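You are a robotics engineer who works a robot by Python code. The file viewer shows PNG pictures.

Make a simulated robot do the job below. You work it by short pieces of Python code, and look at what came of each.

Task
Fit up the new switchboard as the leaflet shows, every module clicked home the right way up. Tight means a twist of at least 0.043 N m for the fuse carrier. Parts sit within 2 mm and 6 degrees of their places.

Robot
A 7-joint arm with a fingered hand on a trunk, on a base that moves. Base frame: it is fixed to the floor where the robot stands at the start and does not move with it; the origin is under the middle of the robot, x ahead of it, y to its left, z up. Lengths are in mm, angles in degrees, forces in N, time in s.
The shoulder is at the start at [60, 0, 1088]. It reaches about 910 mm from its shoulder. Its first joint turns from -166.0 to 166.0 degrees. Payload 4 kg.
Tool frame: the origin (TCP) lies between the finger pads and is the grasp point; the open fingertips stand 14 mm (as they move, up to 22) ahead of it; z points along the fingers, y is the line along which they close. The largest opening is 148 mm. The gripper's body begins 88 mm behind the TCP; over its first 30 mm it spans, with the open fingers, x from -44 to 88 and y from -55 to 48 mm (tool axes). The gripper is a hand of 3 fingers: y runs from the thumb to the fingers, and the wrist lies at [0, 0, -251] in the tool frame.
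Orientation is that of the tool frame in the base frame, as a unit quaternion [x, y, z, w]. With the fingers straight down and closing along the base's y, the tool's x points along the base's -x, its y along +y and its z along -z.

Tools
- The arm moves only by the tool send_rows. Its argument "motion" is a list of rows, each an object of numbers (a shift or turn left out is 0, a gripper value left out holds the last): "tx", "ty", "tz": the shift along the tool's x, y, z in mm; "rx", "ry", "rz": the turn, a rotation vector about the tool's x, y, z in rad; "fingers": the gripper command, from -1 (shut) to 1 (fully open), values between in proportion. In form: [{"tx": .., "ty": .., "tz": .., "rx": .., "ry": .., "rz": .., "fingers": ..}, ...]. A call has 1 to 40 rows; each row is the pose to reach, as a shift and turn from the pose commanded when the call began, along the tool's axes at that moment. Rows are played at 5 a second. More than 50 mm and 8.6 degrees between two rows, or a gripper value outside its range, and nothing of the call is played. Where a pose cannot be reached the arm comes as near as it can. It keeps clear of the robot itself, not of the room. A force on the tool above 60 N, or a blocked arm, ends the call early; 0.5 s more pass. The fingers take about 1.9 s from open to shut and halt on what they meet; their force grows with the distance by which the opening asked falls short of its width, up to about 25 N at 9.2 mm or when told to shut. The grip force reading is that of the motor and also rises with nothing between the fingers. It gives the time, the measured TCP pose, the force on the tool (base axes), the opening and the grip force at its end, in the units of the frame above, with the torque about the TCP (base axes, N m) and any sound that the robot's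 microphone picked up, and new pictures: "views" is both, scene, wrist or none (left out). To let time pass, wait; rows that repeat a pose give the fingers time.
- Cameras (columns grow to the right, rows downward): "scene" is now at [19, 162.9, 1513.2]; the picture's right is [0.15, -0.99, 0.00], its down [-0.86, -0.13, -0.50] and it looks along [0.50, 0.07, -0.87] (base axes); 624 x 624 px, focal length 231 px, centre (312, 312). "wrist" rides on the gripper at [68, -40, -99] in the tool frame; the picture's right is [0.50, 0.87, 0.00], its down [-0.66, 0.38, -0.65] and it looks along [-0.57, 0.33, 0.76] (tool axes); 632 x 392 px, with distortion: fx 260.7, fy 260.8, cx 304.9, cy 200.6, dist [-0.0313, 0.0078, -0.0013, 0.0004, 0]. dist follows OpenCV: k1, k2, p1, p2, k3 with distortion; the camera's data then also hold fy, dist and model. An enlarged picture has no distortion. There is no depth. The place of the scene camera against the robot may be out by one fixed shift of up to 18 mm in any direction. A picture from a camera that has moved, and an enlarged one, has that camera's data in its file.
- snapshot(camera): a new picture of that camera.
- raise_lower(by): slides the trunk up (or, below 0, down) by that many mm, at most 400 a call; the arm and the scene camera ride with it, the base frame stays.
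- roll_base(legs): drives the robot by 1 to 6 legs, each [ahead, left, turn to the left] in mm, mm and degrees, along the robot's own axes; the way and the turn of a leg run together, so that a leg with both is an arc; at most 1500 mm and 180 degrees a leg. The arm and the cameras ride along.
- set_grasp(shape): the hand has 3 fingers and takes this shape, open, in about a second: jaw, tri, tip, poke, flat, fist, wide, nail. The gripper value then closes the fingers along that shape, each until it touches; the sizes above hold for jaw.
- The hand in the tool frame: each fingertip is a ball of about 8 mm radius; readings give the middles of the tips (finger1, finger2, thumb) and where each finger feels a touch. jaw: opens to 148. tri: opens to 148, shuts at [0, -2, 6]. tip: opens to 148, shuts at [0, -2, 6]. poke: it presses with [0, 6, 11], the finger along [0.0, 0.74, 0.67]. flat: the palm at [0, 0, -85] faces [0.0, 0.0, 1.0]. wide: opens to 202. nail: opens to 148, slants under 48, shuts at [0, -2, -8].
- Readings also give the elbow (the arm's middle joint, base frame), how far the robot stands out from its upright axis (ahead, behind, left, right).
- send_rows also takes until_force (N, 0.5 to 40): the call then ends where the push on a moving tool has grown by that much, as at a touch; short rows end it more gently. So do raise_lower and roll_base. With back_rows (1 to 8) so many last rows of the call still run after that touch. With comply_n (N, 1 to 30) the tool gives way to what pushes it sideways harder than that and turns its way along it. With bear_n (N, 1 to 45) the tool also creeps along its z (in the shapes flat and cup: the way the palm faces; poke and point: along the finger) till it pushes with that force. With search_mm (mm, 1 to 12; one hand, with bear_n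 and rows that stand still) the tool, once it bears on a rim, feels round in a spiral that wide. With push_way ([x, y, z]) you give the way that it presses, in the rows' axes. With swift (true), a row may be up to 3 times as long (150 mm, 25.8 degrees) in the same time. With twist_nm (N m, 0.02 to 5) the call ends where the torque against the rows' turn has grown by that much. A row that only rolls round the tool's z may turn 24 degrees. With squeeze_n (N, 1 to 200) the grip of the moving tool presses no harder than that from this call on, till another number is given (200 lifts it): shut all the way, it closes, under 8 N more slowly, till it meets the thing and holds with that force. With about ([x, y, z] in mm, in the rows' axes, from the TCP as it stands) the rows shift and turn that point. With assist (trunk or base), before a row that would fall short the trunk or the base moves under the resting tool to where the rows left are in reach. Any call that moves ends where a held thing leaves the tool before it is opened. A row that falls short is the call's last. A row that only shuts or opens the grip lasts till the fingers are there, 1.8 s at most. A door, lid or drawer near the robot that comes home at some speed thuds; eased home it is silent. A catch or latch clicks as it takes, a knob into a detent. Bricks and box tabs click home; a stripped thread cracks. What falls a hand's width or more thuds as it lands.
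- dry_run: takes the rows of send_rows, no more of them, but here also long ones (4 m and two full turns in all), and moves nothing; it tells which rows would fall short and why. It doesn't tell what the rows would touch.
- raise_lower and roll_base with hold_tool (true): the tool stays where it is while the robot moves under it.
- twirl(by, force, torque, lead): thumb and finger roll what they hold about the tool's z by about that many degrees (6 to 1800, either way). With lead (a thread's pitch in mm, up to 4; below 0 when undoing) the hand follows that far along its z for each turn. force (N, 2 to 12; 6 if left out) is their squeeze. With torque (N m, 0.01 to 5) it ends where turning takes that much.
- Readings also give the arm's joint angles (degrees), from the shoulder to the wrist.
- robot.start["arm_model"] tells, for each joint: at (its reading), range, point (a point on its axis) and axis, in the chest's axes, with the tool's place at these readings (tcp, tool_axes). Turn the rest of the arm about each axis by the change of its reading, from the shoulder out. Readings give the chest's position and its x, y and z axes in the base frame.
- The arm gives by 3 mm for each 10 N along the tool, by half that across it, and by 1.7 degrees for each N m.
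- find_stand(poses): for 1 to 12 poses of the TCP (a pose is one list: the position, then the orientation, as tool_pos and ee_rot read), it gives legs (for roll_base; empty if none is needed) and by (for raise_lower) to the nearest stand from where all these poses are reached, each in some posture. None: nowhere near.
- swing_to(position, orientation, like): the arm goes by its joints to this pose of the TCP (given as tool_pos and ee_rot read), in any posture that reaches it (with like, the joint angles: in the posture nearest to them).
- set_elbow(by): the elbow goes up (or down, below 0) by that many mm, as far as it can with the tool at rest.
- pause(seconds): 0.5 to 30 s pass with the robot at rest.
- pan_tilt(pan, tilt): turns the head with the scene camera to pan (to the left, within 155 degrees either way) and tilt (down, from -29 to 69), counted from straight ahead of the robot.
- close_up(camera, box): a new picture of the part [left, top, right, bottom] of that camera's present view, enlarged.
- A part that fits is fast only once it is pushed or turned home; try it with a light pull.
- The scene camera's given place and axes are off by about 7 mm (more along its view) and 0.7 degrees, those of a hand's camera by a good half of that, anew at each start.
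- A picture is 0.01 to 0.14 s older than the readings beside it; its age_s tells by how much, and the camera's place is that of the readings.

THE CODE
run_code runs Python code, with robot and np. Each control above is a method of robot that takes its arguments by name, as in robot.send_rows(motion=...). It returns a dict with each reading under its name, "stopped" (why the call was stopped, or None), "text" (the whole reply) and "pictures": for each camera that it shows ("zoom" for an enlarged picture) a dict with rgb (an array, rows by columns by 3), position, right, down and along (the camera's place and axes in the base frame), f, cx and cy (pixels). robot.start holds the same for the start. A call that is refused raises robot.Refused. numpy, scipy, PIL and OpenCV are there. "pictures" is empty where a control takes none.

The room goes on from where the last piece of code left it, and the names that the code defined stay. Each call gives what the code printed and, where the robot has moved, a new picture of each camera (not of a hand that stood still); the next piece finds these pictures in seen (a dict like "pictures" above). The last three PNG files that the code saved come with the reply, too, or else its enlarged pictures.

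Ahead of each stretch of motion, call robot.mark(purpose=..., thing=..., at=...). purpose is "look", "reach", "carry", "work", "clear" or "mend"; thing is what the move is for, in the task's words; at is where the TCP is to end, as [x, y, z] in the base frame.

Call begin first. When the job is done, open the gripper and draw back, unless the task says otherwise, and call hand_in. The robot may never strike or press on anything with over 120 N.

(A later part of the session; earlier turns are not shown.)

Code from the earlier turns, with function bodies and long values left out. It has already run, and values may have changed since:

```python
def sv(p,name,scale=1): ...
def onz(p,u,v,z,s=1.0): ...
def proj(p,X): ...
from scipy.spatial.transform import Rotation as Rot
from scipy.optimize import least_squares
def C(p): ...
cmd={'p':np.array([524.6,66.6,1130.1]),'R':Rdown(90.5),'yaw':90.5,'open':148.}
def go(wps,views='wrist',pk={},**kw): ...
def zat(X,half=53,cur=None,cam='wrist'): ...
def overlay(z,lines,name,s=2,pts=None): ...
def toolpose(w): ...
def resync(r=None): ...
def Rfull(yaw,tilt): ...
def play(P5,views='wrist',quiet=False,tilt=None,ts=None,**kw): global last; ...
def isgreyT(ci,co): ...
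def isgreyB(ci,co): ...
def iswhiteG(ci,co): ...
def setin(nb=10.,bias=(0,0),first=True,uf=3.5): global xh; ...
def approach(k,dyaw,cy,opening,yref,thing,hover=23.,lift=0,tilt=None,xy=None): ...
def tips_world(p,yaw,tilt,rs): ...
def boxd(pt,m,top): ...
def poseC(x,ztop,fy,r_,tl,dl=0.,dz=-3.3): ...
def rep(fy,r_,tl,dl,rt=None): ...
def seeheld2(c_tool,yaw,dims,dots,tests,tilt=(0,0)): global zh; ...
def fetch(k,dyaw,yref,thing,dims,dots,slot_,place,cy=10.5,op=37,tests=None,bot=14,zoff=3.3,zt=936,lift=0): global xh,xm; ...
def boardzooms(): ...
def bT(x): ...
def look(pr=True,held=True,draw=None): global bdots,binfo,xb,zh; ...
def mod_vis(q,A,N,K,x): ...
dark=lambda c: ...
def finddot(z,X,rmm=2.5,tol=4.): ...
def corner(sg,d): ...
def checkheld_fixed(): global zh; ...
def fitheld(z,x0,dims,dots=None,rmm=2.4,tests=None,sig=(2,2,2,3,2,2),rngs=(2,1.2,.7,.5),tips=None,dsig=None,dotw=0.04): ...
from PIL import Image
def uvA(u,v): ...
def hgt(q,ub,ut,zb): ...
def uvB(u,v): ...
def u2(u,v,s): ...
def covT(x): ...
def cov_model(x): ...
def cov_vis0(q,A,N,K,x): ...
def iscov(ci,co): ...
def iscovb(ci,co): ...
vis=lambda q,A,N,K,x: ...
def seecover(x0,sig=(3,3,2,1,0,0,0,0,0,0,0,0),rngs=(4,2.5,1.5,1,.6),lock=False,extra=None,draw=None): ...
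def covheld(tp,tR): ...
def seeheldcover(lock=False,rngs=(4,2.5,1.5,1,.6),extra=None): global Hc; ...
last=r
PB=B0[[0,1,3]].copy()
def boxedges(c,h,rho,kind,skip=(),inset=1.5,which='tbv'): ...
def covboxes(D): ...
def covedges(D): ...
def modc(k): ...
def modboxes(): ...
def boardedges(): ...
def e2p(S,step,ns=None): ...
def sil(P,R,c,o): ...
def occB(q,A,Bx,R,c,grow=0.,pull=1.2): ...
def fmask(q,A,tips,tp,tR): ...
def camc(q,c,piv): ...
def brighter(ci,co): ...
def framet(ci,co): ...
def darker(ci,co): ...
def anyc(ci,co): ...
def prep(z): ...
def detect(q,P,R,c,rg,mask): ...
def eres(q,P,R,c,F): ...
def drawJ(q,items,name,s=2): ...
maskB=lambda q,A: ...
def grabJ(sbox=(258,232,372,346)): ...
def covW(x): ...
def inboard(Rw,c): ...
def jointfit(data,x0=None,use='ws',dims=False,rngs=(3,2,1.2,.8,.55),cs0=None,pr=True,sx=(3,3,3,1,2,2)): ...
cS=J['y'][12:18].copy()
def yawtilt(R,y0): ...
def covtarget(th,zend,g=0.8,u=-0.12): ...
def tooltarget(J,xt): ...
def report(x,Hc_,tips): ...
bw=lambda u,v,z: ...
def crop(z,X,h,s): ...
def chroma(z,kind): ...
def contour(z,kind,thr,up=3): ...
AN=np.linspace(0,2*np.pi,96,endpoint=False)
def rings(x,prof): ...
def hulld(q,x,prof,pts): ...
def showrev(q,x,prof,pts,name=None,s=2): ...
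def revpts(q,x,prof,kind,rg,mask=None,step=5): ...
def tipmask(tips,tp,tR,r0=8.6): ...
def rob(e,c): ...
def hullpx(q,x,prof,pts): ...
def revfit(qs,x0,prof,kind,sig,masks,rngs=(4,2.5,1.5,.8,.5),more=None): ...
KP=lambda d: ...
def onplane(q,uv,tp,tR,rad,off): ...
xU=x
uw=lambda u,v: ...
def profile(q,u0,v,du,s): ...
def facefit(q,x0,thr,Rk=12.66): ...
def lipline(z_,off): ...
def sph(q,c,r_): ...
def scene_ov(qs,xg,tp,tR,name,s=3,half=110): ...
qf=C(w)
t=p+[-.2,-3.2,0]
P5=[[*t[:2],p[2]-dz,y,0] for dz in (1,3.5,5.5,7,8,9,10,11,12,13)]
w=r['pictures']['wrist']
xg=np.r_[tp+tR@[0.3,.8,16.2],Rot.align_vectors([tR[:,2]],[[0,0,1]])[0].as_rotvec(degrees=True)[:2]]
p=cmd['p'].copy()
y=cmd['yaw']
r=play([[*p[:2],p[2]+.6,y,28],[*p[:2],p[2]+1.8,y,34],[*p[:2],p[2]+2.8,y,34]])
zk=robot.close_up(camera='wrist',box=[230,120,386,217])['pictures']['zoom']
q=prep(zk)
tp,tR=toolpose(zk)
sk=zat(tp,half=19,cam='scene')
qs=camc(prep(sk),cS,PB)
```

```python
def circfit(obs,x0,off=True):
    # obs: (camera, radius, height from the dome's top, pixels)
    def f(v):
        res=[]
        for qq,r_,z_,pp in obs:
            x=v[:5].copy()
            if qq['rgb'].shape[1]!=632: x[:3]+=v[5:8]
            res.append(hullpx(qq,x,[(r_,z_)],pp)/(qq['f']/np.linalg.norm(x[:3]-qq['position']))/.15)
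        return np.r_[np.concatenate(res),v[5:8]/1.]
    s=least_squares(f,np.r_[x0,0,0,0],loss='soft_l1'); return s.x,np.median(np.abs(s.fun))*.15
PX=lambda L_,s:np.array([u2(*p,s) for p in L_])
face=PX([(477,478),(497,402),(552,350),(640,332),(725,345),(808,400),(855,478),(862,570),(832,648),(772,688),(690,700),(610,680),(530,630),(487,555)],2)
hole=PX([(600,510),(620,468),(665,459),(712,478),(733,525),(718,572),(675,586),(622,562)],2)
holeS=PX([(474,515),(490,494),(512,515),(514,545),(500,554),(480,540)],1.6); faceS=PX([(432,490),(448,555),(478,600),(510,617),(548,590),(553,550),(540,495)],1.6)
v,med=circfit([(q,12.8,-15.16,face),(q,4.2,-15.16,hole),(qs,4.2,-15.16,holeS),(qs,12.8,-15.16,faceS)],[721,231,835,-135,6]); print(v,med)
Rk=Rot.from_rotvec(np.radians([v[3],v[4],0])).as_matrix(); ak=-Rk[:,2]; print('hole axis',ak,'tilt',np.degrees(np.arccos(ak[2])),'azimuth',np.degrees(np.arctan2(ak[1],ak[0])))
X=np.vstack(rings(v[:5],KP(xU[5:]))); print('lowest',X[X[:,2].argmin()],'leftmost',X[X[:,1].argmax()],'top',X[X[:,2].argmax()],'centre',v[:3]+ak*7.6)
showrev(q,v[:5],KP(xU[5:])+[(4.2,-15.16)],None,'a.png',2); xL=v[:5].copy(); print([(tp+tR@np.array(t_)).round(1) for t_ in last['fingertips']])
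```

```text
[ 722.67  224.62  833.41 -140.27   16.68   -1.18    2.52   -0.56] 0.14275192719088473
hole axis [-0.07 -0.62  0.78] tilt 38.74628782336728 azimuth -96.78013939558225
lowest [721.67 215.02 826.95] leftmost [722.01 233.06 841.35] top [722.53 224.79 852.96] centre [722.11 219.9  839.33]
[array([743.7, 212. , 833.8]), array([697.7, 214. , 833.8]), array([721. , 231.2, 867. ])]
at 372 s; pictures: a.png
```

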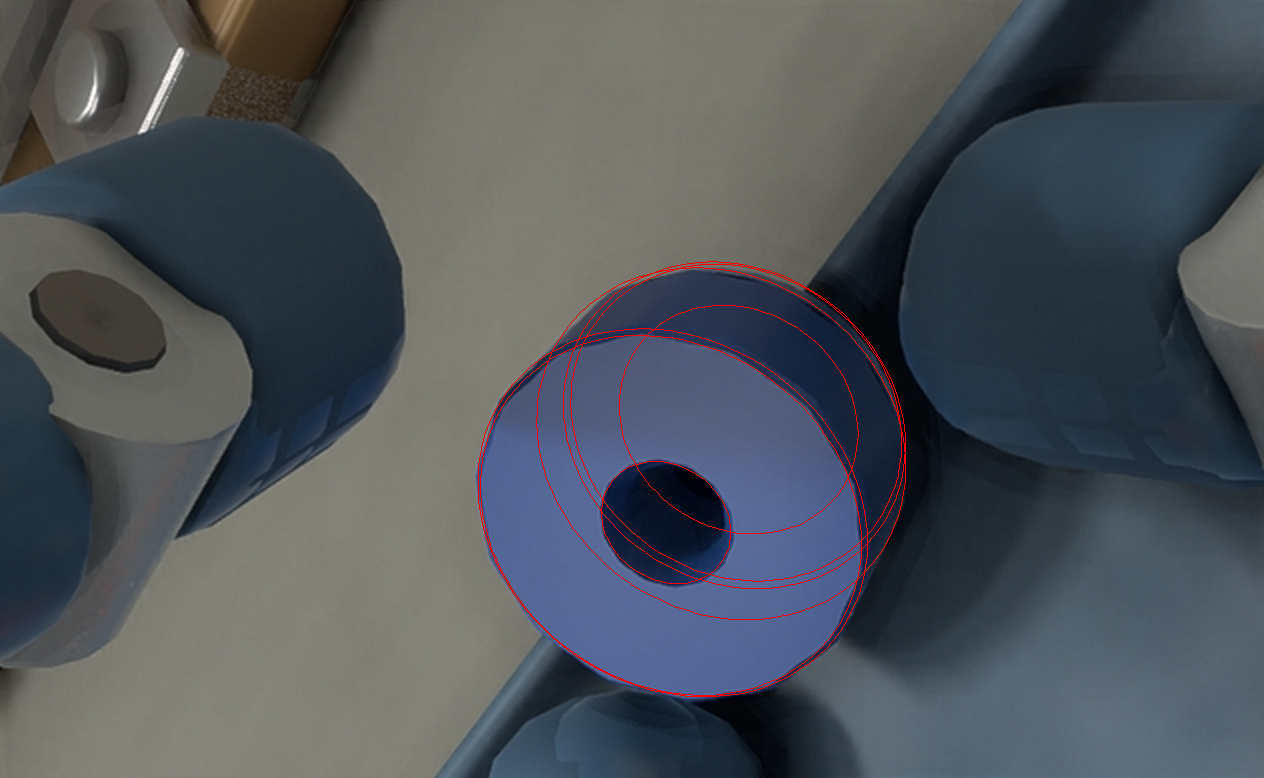

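```python
cmd['p']=(tp+np.array(last['tool_pos']))/2; y=cmd['yaw']
def thumbpose(T,beta,o): return np.array(T,float)-Rfull(y,(beta,0))@[0,-(o+16)/2,5.7]
seq=[(232,873,58,38),(235,875,52,46),(238,872,44,48),(241,867,36,48),(244,861,28,48),(246,855,20,48),(246.5,849,12,48),(246.5,844,6,48),(246,841,3,48),(245.5,840,3,48)]
P5=[[*thumbpose([722.3+(a-233)*.08,a,b],be,o),y,o] for a,b,be,o in seq]
r=play(P5,tilt=(3,0),ts=[(60-s[2])/57 for s in seq]); print(r['fingertips'])
zk=robot.close_up(camera='wrist',box=[190,110,370,222])['pictures']['zoom']; q=prep(zk); tp,tR=toolpose(zk); print(tp,yawtilt(tR,-93),[(tp+tR@np.array(t_)).round(1) for t_ in last['fingertips']])
overlay(q,[proj(q,np.vstack([r_,r_[:1]])) for r_ in rings(xL,[(11.9,-1.4),(12.66,-4.6),(12.8,-15.16),(4.2,-15.16)])]+[sph(q,tp+tR@np.array(last['fingertips'][2]),8)],'a.png',2)
sk=zat(xL[:3],half=19,cam='scene'); sv(sk,'b.png',1.4)
```

```text
t=373.8 pos=[721.7, 213.0, 841.9] F=[0.4, 0.1, 0.3] w=47.6 ff=0.1 touch=None q=[-11.7, 36.8, -15.9, 110.6, 22.0, 35.8, 73.8] 
[[28.2, 15.9, 5.6], [-27.6, 16.2, 5.8], [-0.3, -32.4, 6.2]]
[721.33 213.92 842.89] (np.float64(-92.983939945137), array([ 3.08, -0.19])) [array([748.7, 196.9, 836.4]), array([692.9, 199.5, 836.3]), array([722.7, 246.6, 838.4])]
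at 374 s; pictures: scene, wrist, a.png, b.png
```

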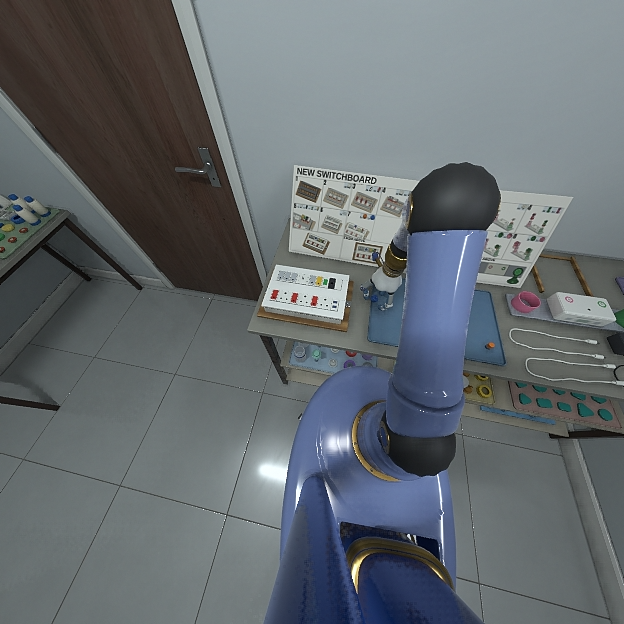

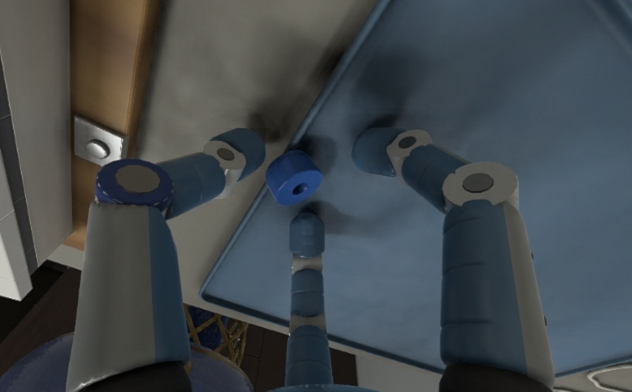

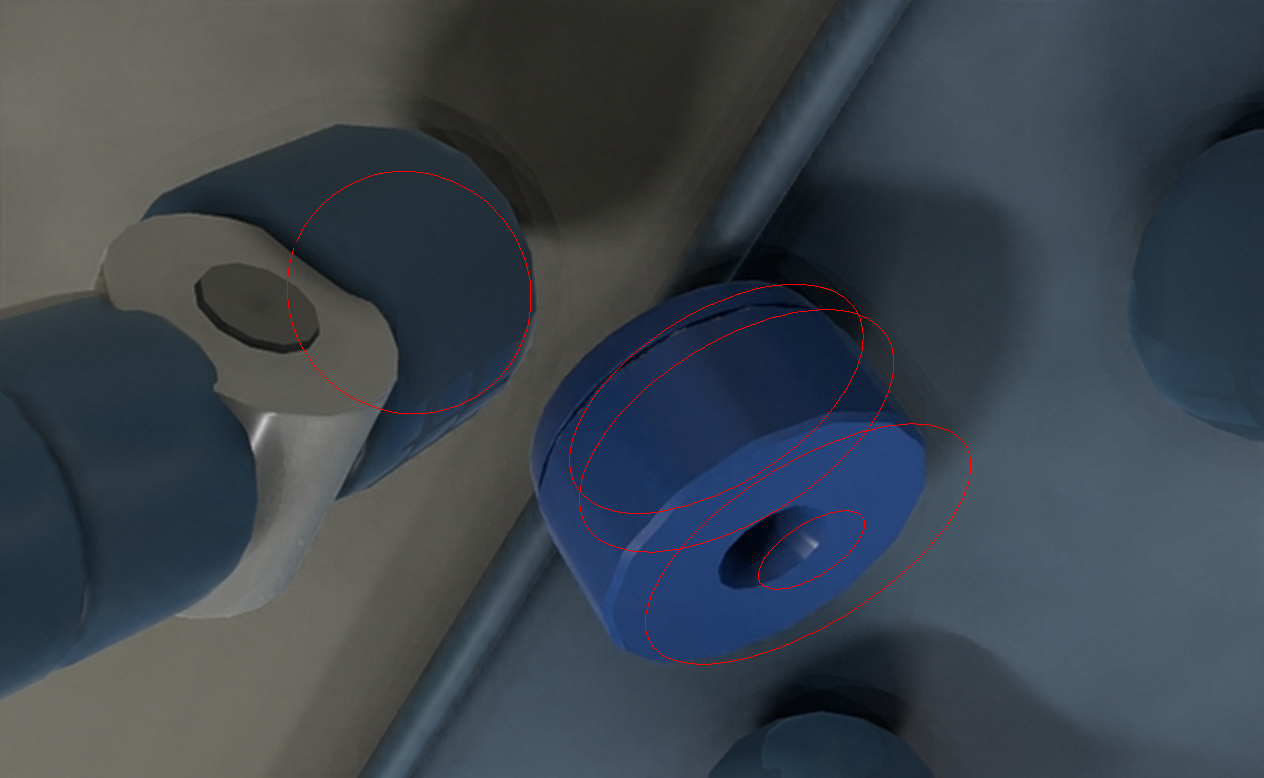

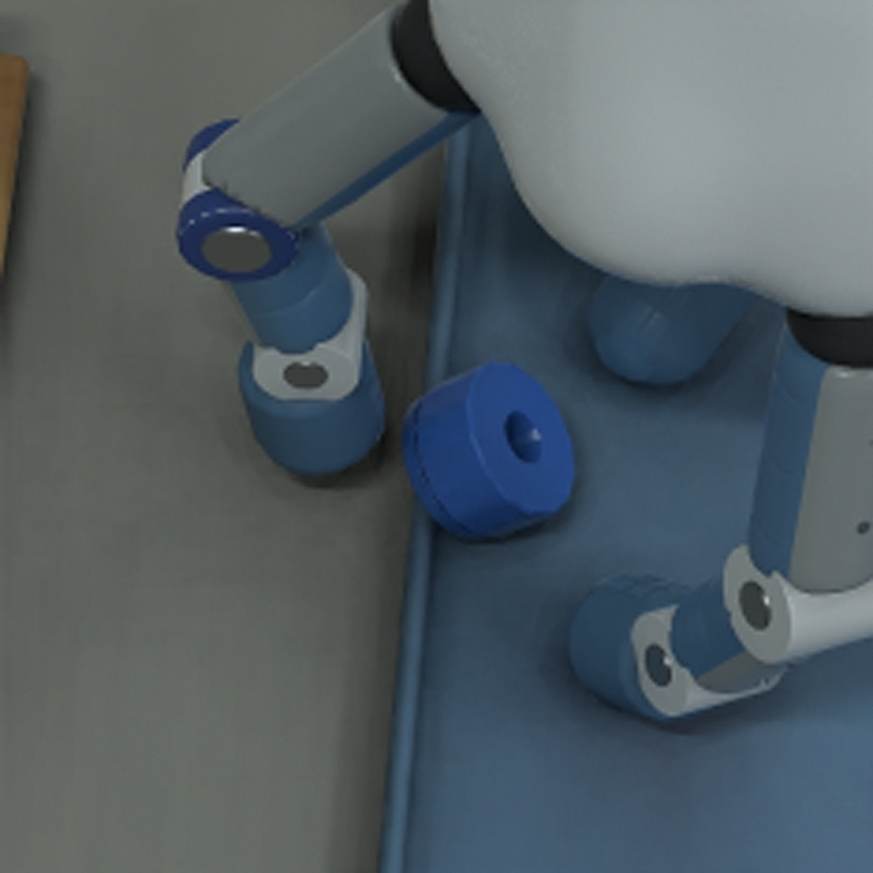

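```python
face=PX([(602,612),(622,545),(680,490),(760,440),(840,413),(900,415),(924,440),(922,495),(870,560),(700,660),(650,660),(615,640)],2)
hole=PX([(719,575),(738,540),(785,512),(820,508),(740,590)],2); silh=PX([(532,440),(560,375),(620,325),(690,290),(760,280),(830,303),(537,495),(570,555),(880,365)],2)
def f(v):
    sc=q['f']/np.linalg.norm(v[:3]-q['position'])
    return np.r_[hullpx(q,v,[(12.85,-15.0)],face)/sc/.15,hullpx(q,v,[(4.2,-15.16)],hole)/sc/.15,hullpx(q,v,KP([12.8,15.16,12.0]),silh)/sc/.15,(v[3:]-xL[3:])/1.5,(v[:3]-xL[:3])/2.]
s=least_squares(f,xL,loss='soft_l1'); v=s.x; print(v,np.median(np.abs(s.fun))*.15)
Rk=Rot.from_rotvec(np.radians([v[3],v[4],0])).as_matrix(); ak=-Rk[:,2]; print('hole axis',ak,'tilt',np.degrees(np.arccos(ak[2])),'azimuth',np.degrees(np.arctan2(ak[1],ak[0])))
X=np.vstack(rings(v[:5],KP(xU[5:]))); print('lowest',X[X[:,2].argmin()],'leftmost',X[X[:,1].argmax()],'top',X[X[:,2].argmax()],'centre',v[:3]+ak*7.6); xL2=v.copy()
showrev(q,v[:5],KP(xU[5:])+[(4.2,-15.16)],None,'a.png',2)
```

```text
[ 721.76  227.01  833.53 -142.01   13.69] 0.18892718085526428
hole axis [-0.06 -0.6   0.8 ] tilt 37.33621727819034 azimuth -95.50568794545987
lowest [720.46 217.29 827.32] leftmost [721.42 235.63 841.31] top [722.19 227.6  853.08] centre [721.31 222.42 839.58]
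at 374 s; pictures: a.png
```

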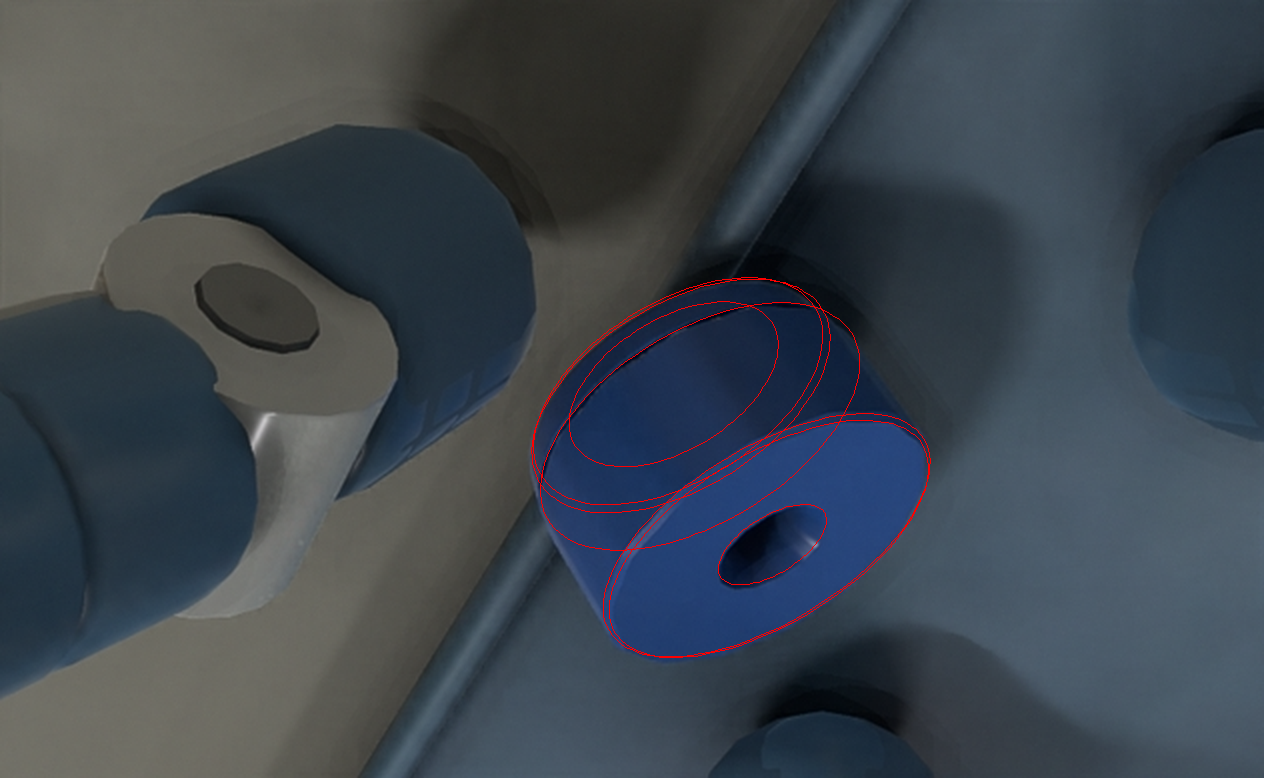

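```python
cmd['p']=tp.copy(); T0=tp+tR@np.array([0,-32,6.]); off=cmd['p']-T0; print(T0)
arc=[(243.8,839.0)]+[(217.3+23.2*np.cos(a)+7.7,827+23.2*np.sin(a)-2.2) for a in np.radians([41,46,51,56,61,66,71,75])]
P5=[[*(np.array([721.3+(a-222.4)*.07,a,b])+off),y,48] for a,b in arc]
r=play(P5); print(r['fingertips'])
zk=robot.close_up(camera='wrist',box=[210,110,390,222])['pictures']['zoom']; q=prep(zk); tp,tR=toolpose(zk); print(tp,[(tp+tR@np.array(t_)).round(1) for t_ in last['fingertips']]); sv(zk,'a.png',2)
sk=zat(xL[:3],half=19,cam='scene'); sv(sk,'b.png',1.4)
```

```text
[723.   246.15 838.62]
t=375.9 pos=[721.9, 197.9, 850.1] F=[-0.2, -0.1, -0.3] w=47.8 ff=0.1 touch=None q=[-10.2, 35.9, -16.4, 110.5, 21.5, 37.0, 72.3] 
[[28.2, 15.9, 5.6], [-27.6, 16.2, 5.8], [-0.3, -32.4, 6.2]]
[720.78 199.74 849.48] [array([748.1, 182.8, 842.9]), array([692.4, 185.3, 842.9]), array([722.1, 232.4, 845. ])]
at 376 s; pictures: scene, wrist, a.png, b.png
```

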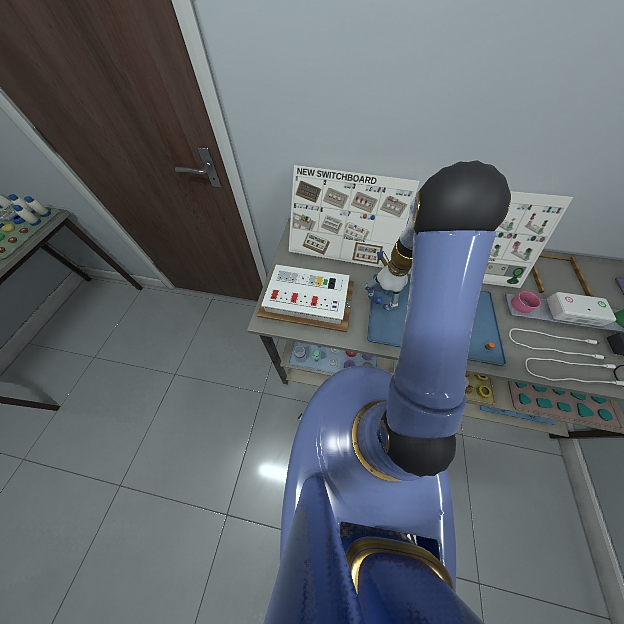

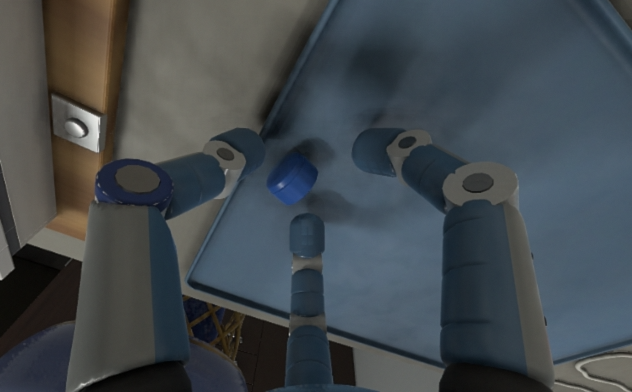

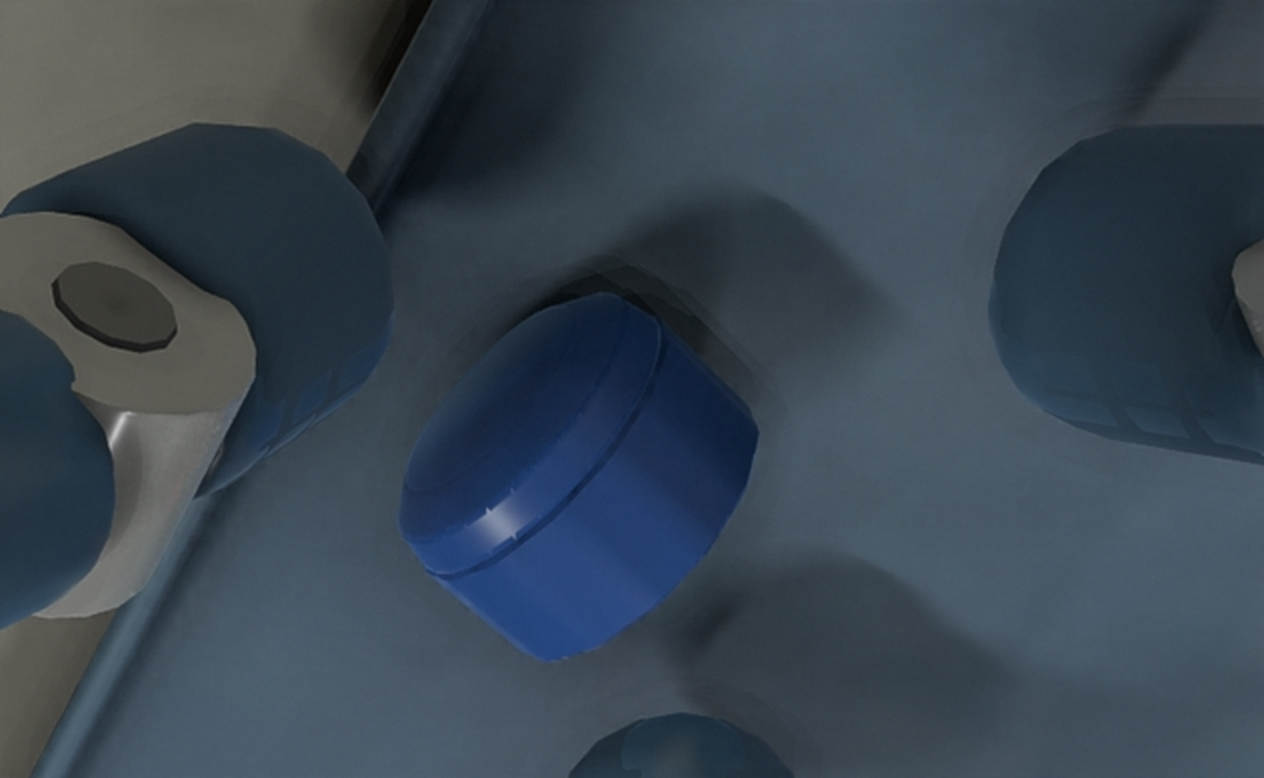

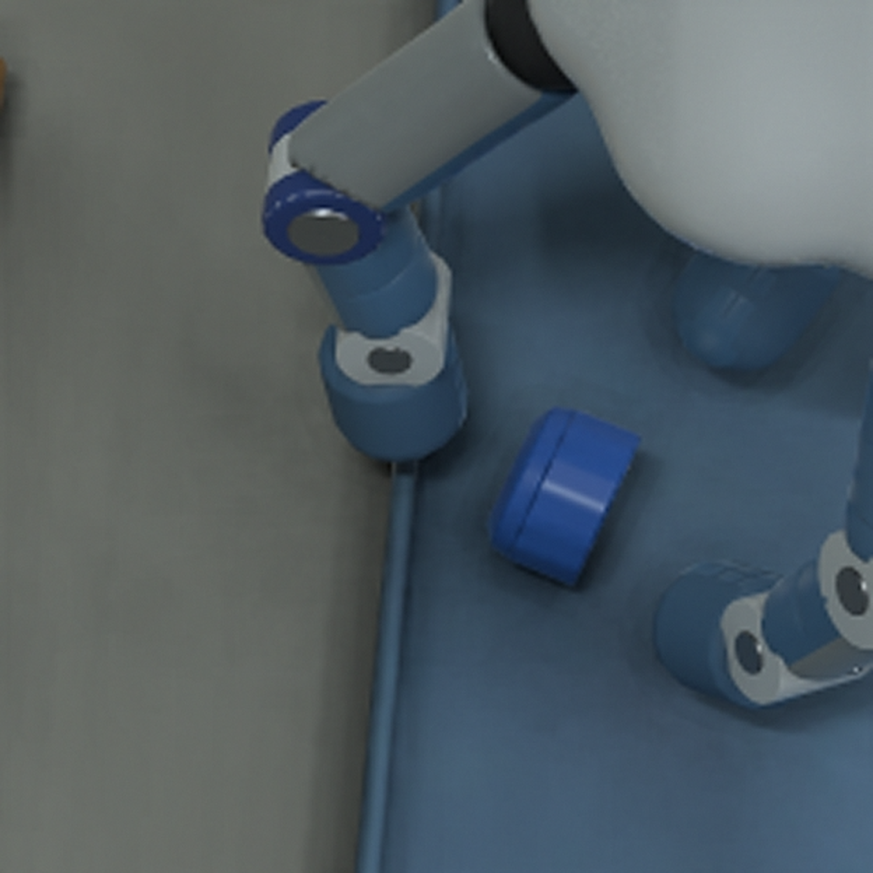

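```python
ph=np.radians(72); x0=np.array([719,217,839.5,-90*np.sin(ph),90*np.cos(ph),12.8,15.16,12.0])
x,pts,sd,med=revfit([q],x0,KP,'K',[5,5,2,10,10,0,0,0],[tipmask(last['fingertips'],tp,tR)],rngs=(6,4,2.5,1.5,.8,.5),more=lambda x:[(np.hypot(x[3],x[4])-90)/.5]); print(x,sd,med,len(pts[0])); xS=x.copy()
showrev(q,x,KP(x[5:]),pts[0],'a.png',2)
Rk=Rot.from_rotvec(np.radians([x[3],x[4],0])).as_matrix(); dk=Rk[:,2]; print('dome dir',dk,np.degrees(np.arctan2(dk[1],dk[0])))
qs=camc(prep(sk),cS,PB); x2,pts2,sd,med=revfit([qs],x,KP,'K',[5,5,.3,10,10,0,0,0],[None],rngs=(4,2.5,1.5,.8,.5),more=lambda x:[(np.hypot(x[3],x[4])-90)/.5]); print(x2,sd,med); showrev(qs,x2,KP(x[5:]),pts2[0],'b.png',1.5)
```

```text
[717.39 214.62 838.36 -85.01  30.42  12.8   15.16  12.  ] [0.27 0.13 0.38 0.57 1.   0.   0.   0.  ] 0.09082302970265567 86
dome dir [ 0.34  0.94 -0.01] 70.31122510930572
[718.71 214.22 838.34 -83.97  33.66  12.8   15.16  12.  ] [0.24 0.1  0.3  0.49 0.66 0.   0.   0.  ] 0.12308593302993037
at 376 s; pictures: a.png, b.png
```

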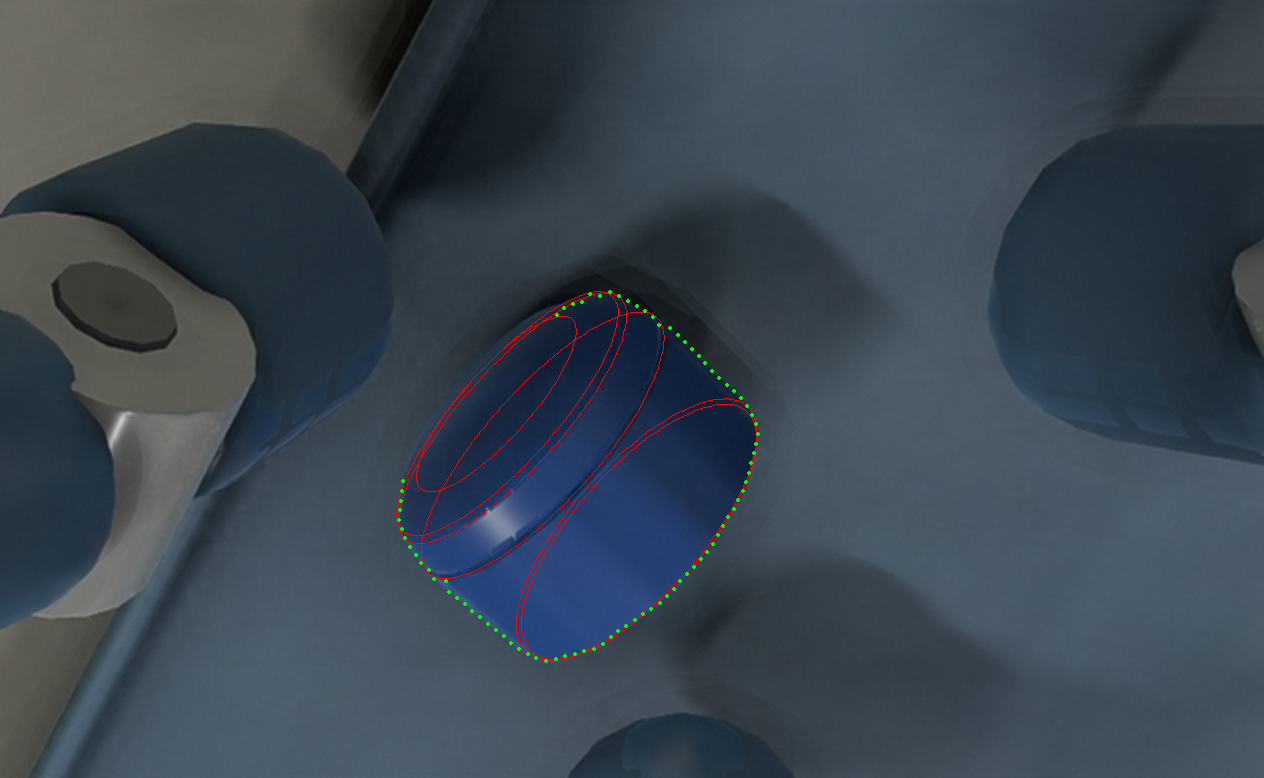

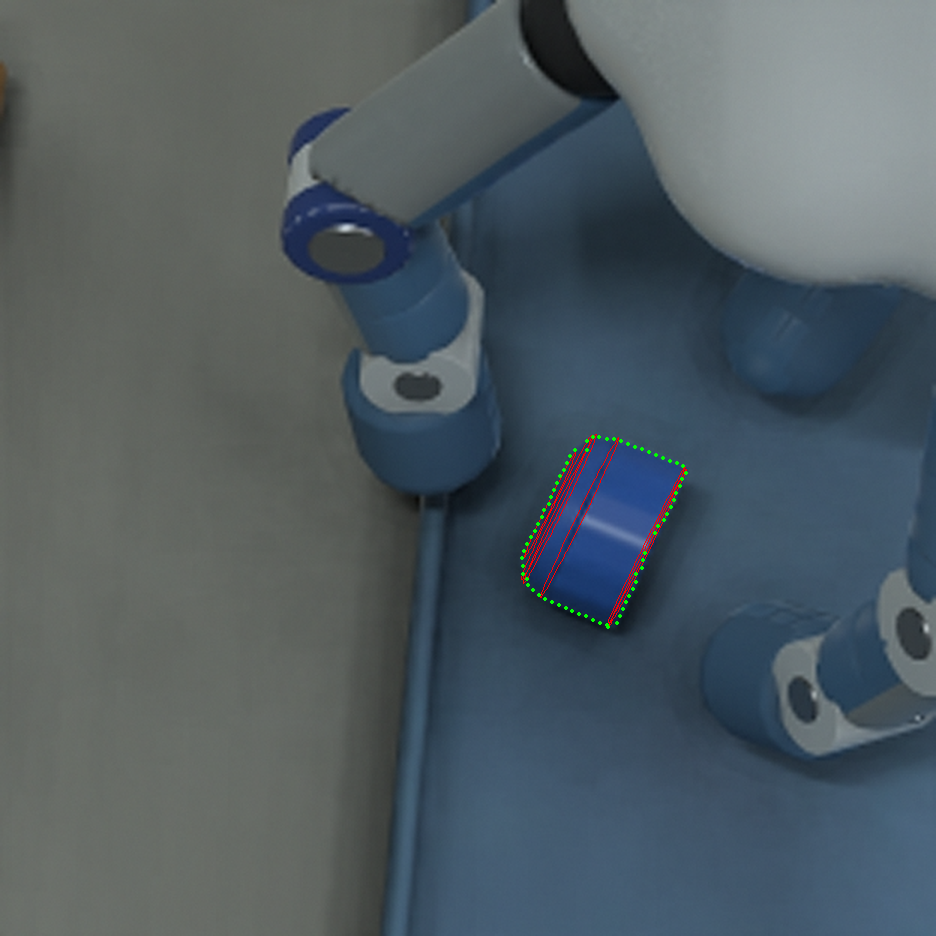

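```python
cmd['p']=tp.copy(); dk=np.array([np.cos(np.radians(69.5)),np.sin(np.radians(69.5)),0]); piv=np.r_[xS[:2]+[.2,.1],825.8]-15.16*dk
def tpose(a,h,yw): return piv+dk*a+[0,0,h]-Rfull(yw,(3,0))@[0,-32,6]
seq=[(31,20.8,-100),(28,21.5,-107),(25,21.5,-110)]
for ph in np.radians([0,5,10,15,20,25,30,35,40,44]):
    s_=21.5-8*ph; seq.append((23.2*np.cos(ph)-s_*np.sin(ph),23.2*np.sin(ph)+s_*np.cos(ph),-110))
P5=[[*tpose(*s),s[2],48] for s in seq]; print(np.array(P5)[[0,2,-1]].round(1))
r=play(P5); y=cmd['yaw']
zk=robot.close_up(camera='wrist',box=[230,110,410,222])['pictures']['zoom']; q=prep(zk); tp,tR=toolpose(zk); print(tp); sv(zk,'a.png',2)
sk=zat(piv,half=19,cam='scene'); sv(sk,'b.png',1.4)
```

```text
[[ 717.5  197.8  850.9 -100.    48. ]
 [ 710.   193.6  851.6 -110.    48. ]
 [ 703.4  175.8  857.3 -110.    48. ]]
t=379.0 pos=[704.5, 173.7, 859.8] F=[-0.2, 0.8, 0.9] w=47.8 ff=0.1 touch=None q=[-10.8, 33.1, -20.8, 115.0, 25.3, 35.7, 82.0] 
[704.14 176.95 858.26]
at 379 s; pictures: scene, wrist, a.png, b.png
```

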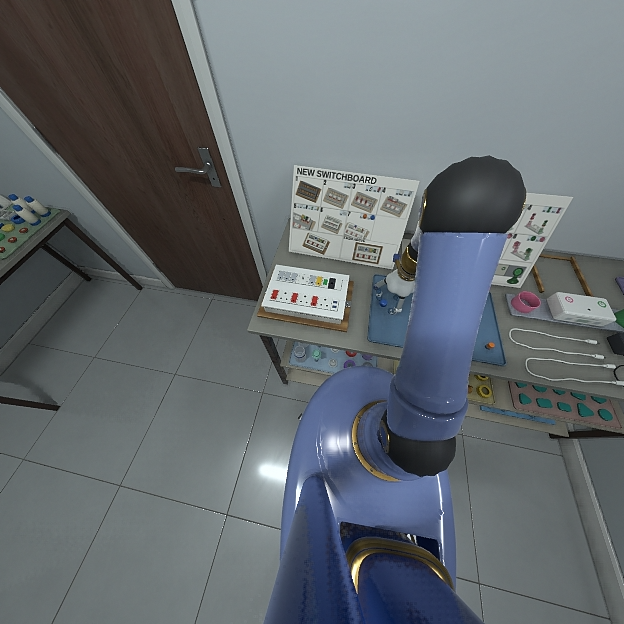

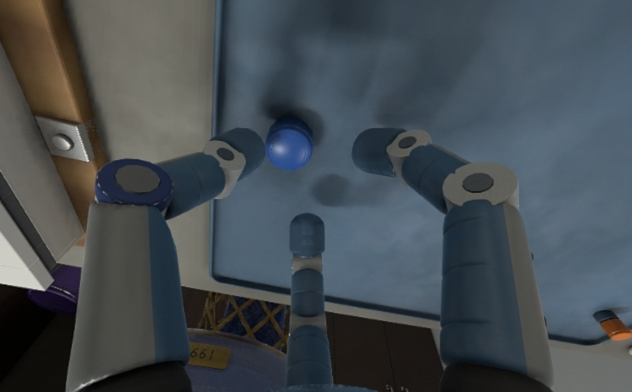

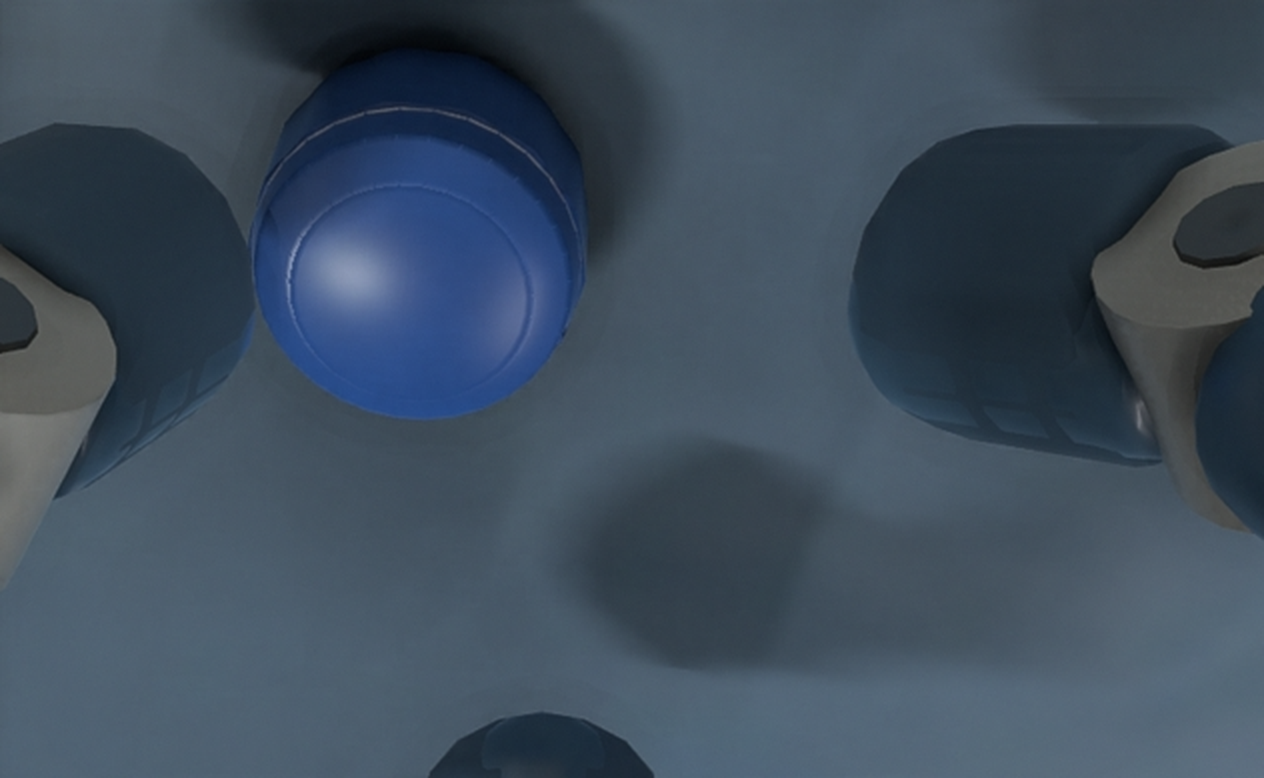

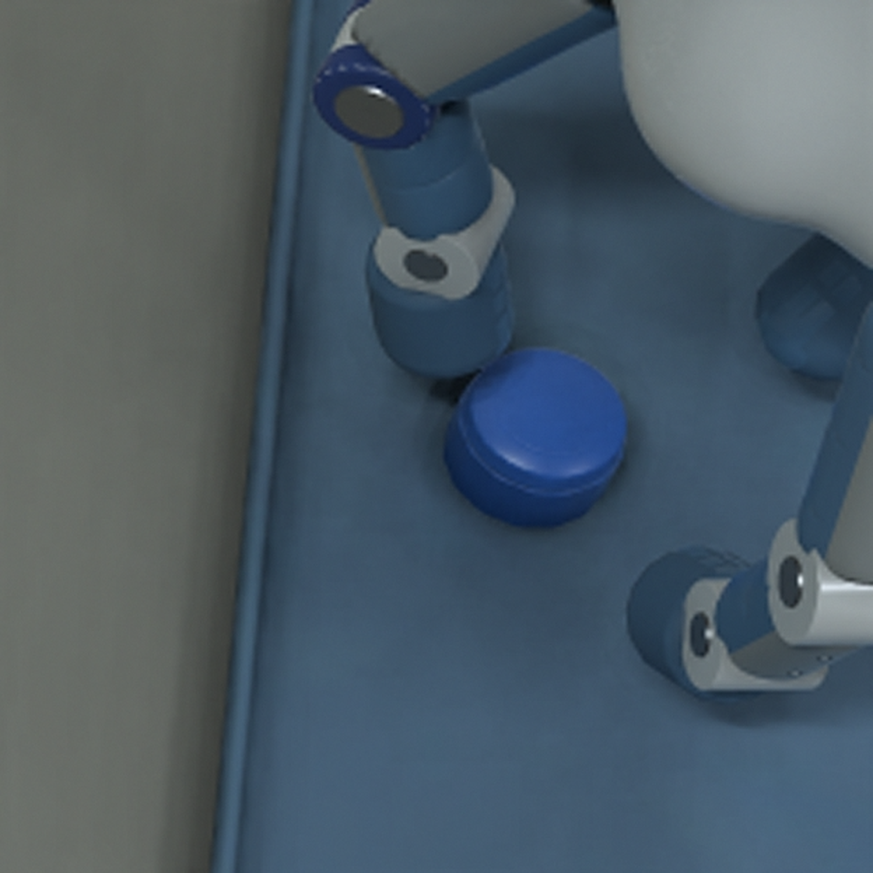

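```python
x0=np.array([708,189,841.2,0,0,12.85,15.4,12.1]); x0[:2]=onz(q,*u2(412,285,2),841.2)[:2]
x,pts,sd,med=revfit([q],x0,KP,'K',[4,4,1,0,0,.3,.5,.3],[tipmask(last['fingertips'],tp,tR)],more=lambda x:[(x[2]-x[6]-825.8)/.5]); print(x,sd,med); xK2=x.copy()
showrev(q,x,KP(x[5:]),pts[0],'a.png',2)
cmd['p']=tp.copy(); y=cmd['yaw']; p=tp.copy()
robot.mark(purpose='reach',thing='blue knob',at=[x[0],x[1],840.3])
P5=[[*(p[:2]*.55+x[:2]*.45),857,y,46],[*(p[:2]*.1+x[:2]*.9),854,y,42],[*x[:2],849.5,y,38],[*x[:2],845,y,36]]+[[*x[:2],z_,y,36] for z_ in (842.5,841,839.8,838.8,837.8,836.8)]
r=play(P5,tilt=(0,0),ts=[.3,.7]+[1]*8,until_force=2.0); print(r['fingertips'])
if r['stopped']: resync()
zk=robot.close_up(camera='wrist',box=[250,140,366,212])['pictures']['zoom']; q=prep(zk); tp,tR=toolpose(zk)
x,pts,sd,med=revfit([q],xK2,KP,'K',[3,3,1.5,0,0,0,0,0],[tipmask(last['fingertips'],tp,tR)]); print(x,sd,med,len(pts[0]),'in tool',tR.T@(x[:3]-tp),tp,yawtilt(tR,y))
showrev(q,x,KP(x[5:]),pts[0],'b.png',2)
```

```text
[711.74 189.55 841.17   0.     0.    12.65  15.42  12.02] [0.25 0.06 0.48 0.   0.   0.1  0.33 0.15] 0.0712621640078959
t=381.8 pos=[711.9, 187.0, 839.8] F=[1.0, 0.6, 1.4] w=36.0 ff=0.1 touch=[[20.7, 13.1, 15.1], None, None] q=[-15.0, 37.1, -22.1, 112.7, 24.0, 34.8, 87.1] ["stopped in row 10: the force on the tool changed by as much as was asked; the commanded pose now lies on the row's line, as far along as the tool got"]
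[[23.5, 12.5, 6.2], [-22.0, 13.3, 6.6], [-0.1, -25.4, 5.7]]
[710.43 188.55 840.94   0.     0.    12.65  15.42  12.02] [0.15 0.05 0.21 0.   0.   0.   0.   0.  ] 0.03725339855288188 162 in tool [-0.06 -0.81 -1.84] [710.2  187.77 839.1 ] (np.float64(-110.02479506925825), array([ 0.15, -0.25]))
at 382 s; pictures: scene, wrist, a.png, b.png
```

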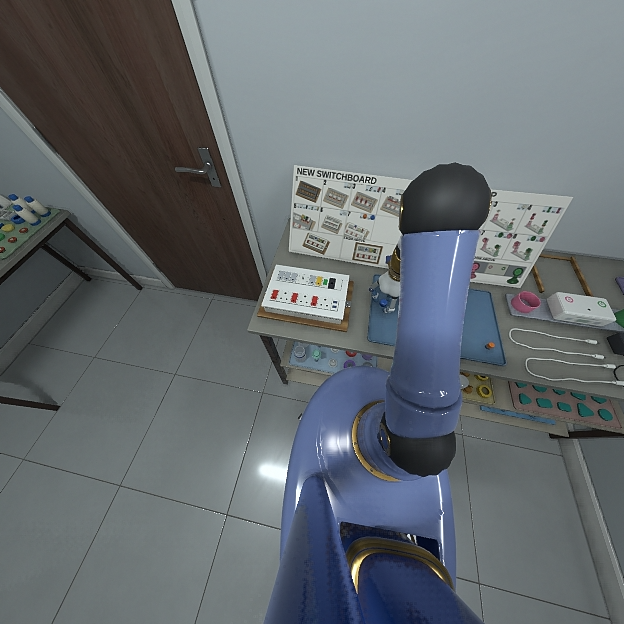

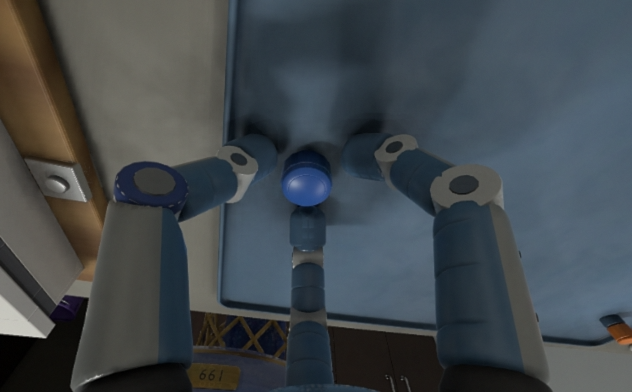

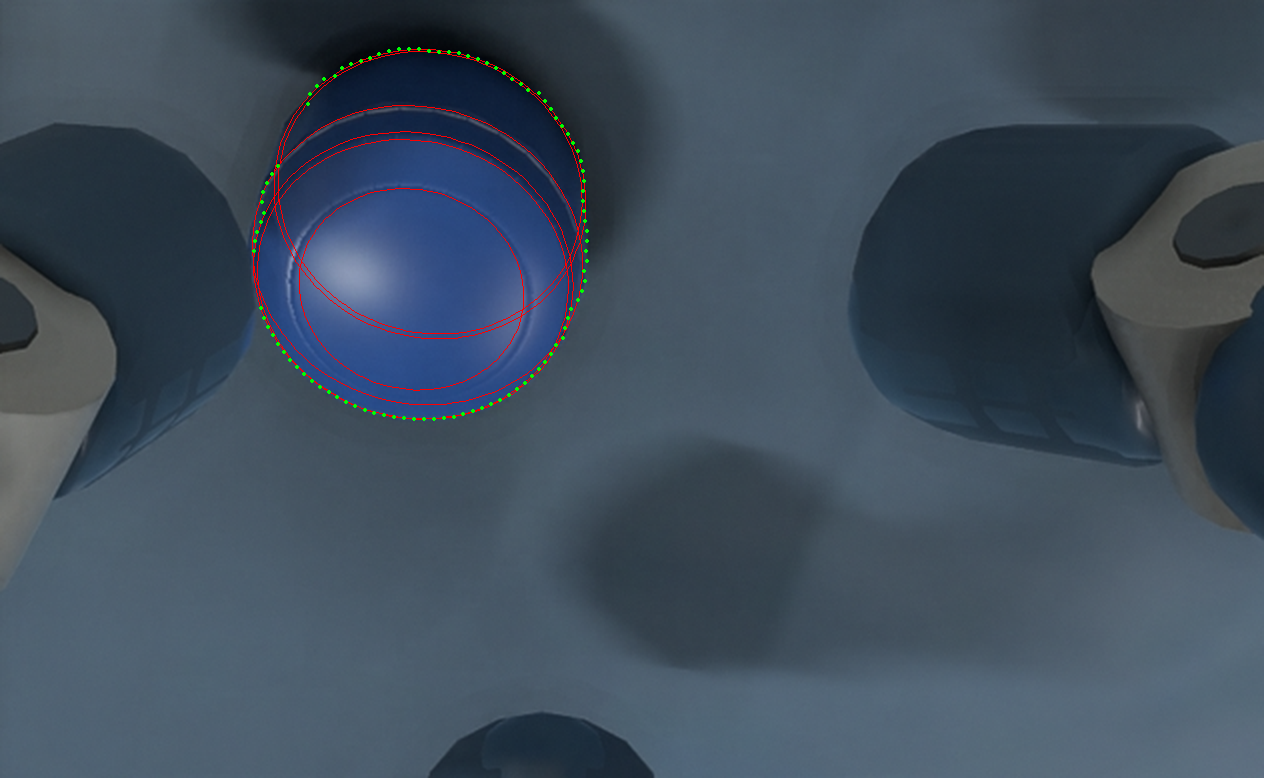

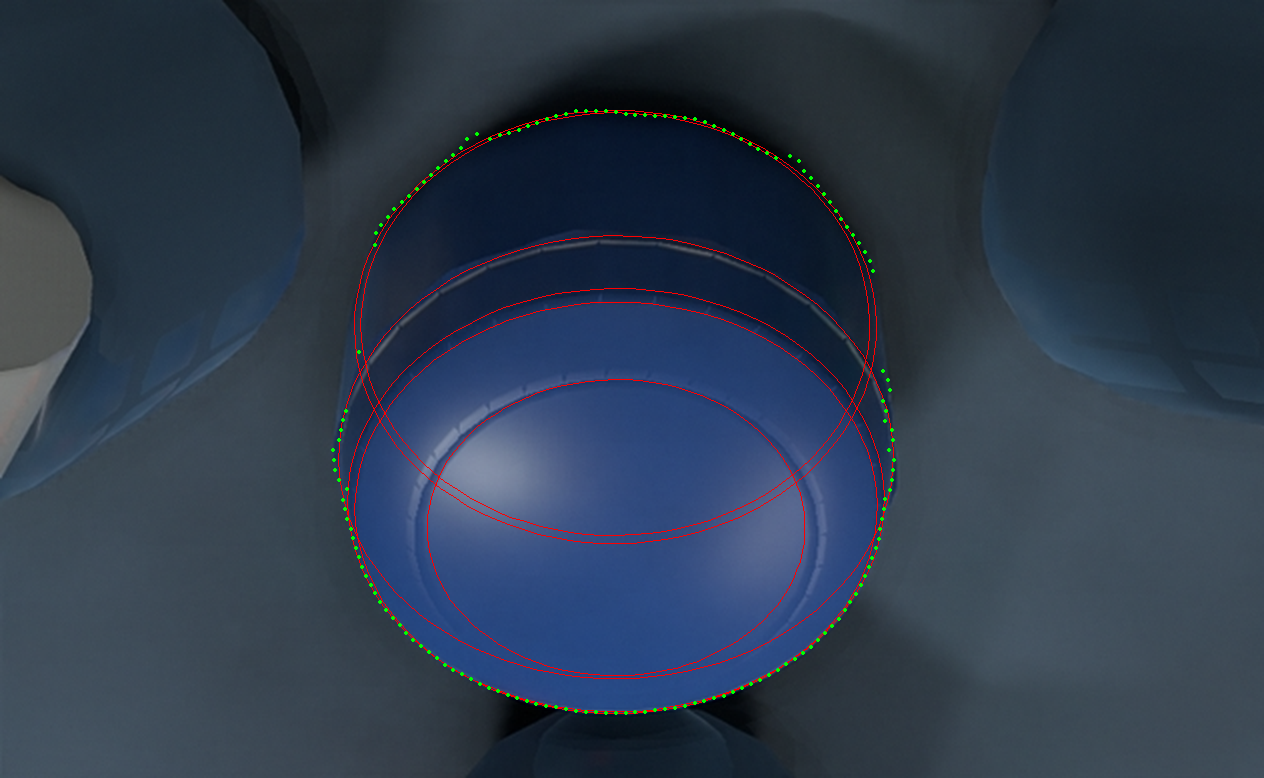

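```python
cmd['p']=tp.copy(); y=cmd['yaw']; t=np.r_[x[:2],tp[2]+0.5]
r=play([[*t,y,28],[*t,y,0],[*t,y,0]],squeeze_n=5); print(r['fingertips'])
def seeknob(x0):
    zk=robot.close_up(camera='wrist',box=[250,140,366,212])['pictures']['zoom']; q=prep(zk); tp,tR=toolpose(zk)
    x0=np.r_[tp+tR@x0,0,0,xK2[5:]]
    x,pts,sd,med=revfit([q],x0,KP,'K',[2,2,1.5,0,0,0,0,0],[tipmask(last['fingertips'],tp,tR)],rngs=(2.5,1.5,.8,.5)); c=tR.T@(x[:3]-tp); print('knob in tool',c,round(med,3),len(pts[0]))
    return c,showrev(q,x,KP(x[5:]),pts[0],None,2),tp,tR
c,im,tp,tR=seeknob(np.array([0,0,-1.3])); im.save('a.png')
if r['finger_force']>3:
    robot.mark(purpose='carry',thing='blue knob',at=bw(41.9,22.5,25).tolist())
    p=cmd['p'].copy(); r=go([[p[0],p[1]+1,p[2]+14,y,0]],pk=dict(vmax=9,acc=4,vend=3)); c,im,tp,tR=seeknob(c); im.save('b.png')
```

```text
t=383.0 pos=[712.9, 187.5, 840.1] F=[-0.1, -1.1, 0.2] w=28.4 ff=5.3 touch=[[11.0, 6.7, 4.5], [-9.7, 6.1, 4.8], [0.0, -13.0, 3.9]] q=[-15.0, 37.1, -22.1, 112.7, 24.0, 35.0, 87.2] 
[[16.0, 10.2, 3.5], [-15.9, 8.8, 4.3], [0.0, -20.3, 4.9]]
knob in tool [ 0.59 -0.57 -2.37] 0.043 125
t=383.9 pos=[711.7, 189.2, 853.7] F=[-0.3, -0.5, -0.1] w=28.2 ff=5.1 touch=[[10.5, 6.0, 4.1], [-10.9, 5.9, 4.8], [0.1, -13.4, 3.3]] q=[-16.1, 35.2, -23.2, 112.7, 23.0, 36.8, 88.3] 
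knob in tool [ 0.63 -0.55 -1.97] 0.055 117
at 384 s; pictures: scene, wrist, a.png, b.png
```

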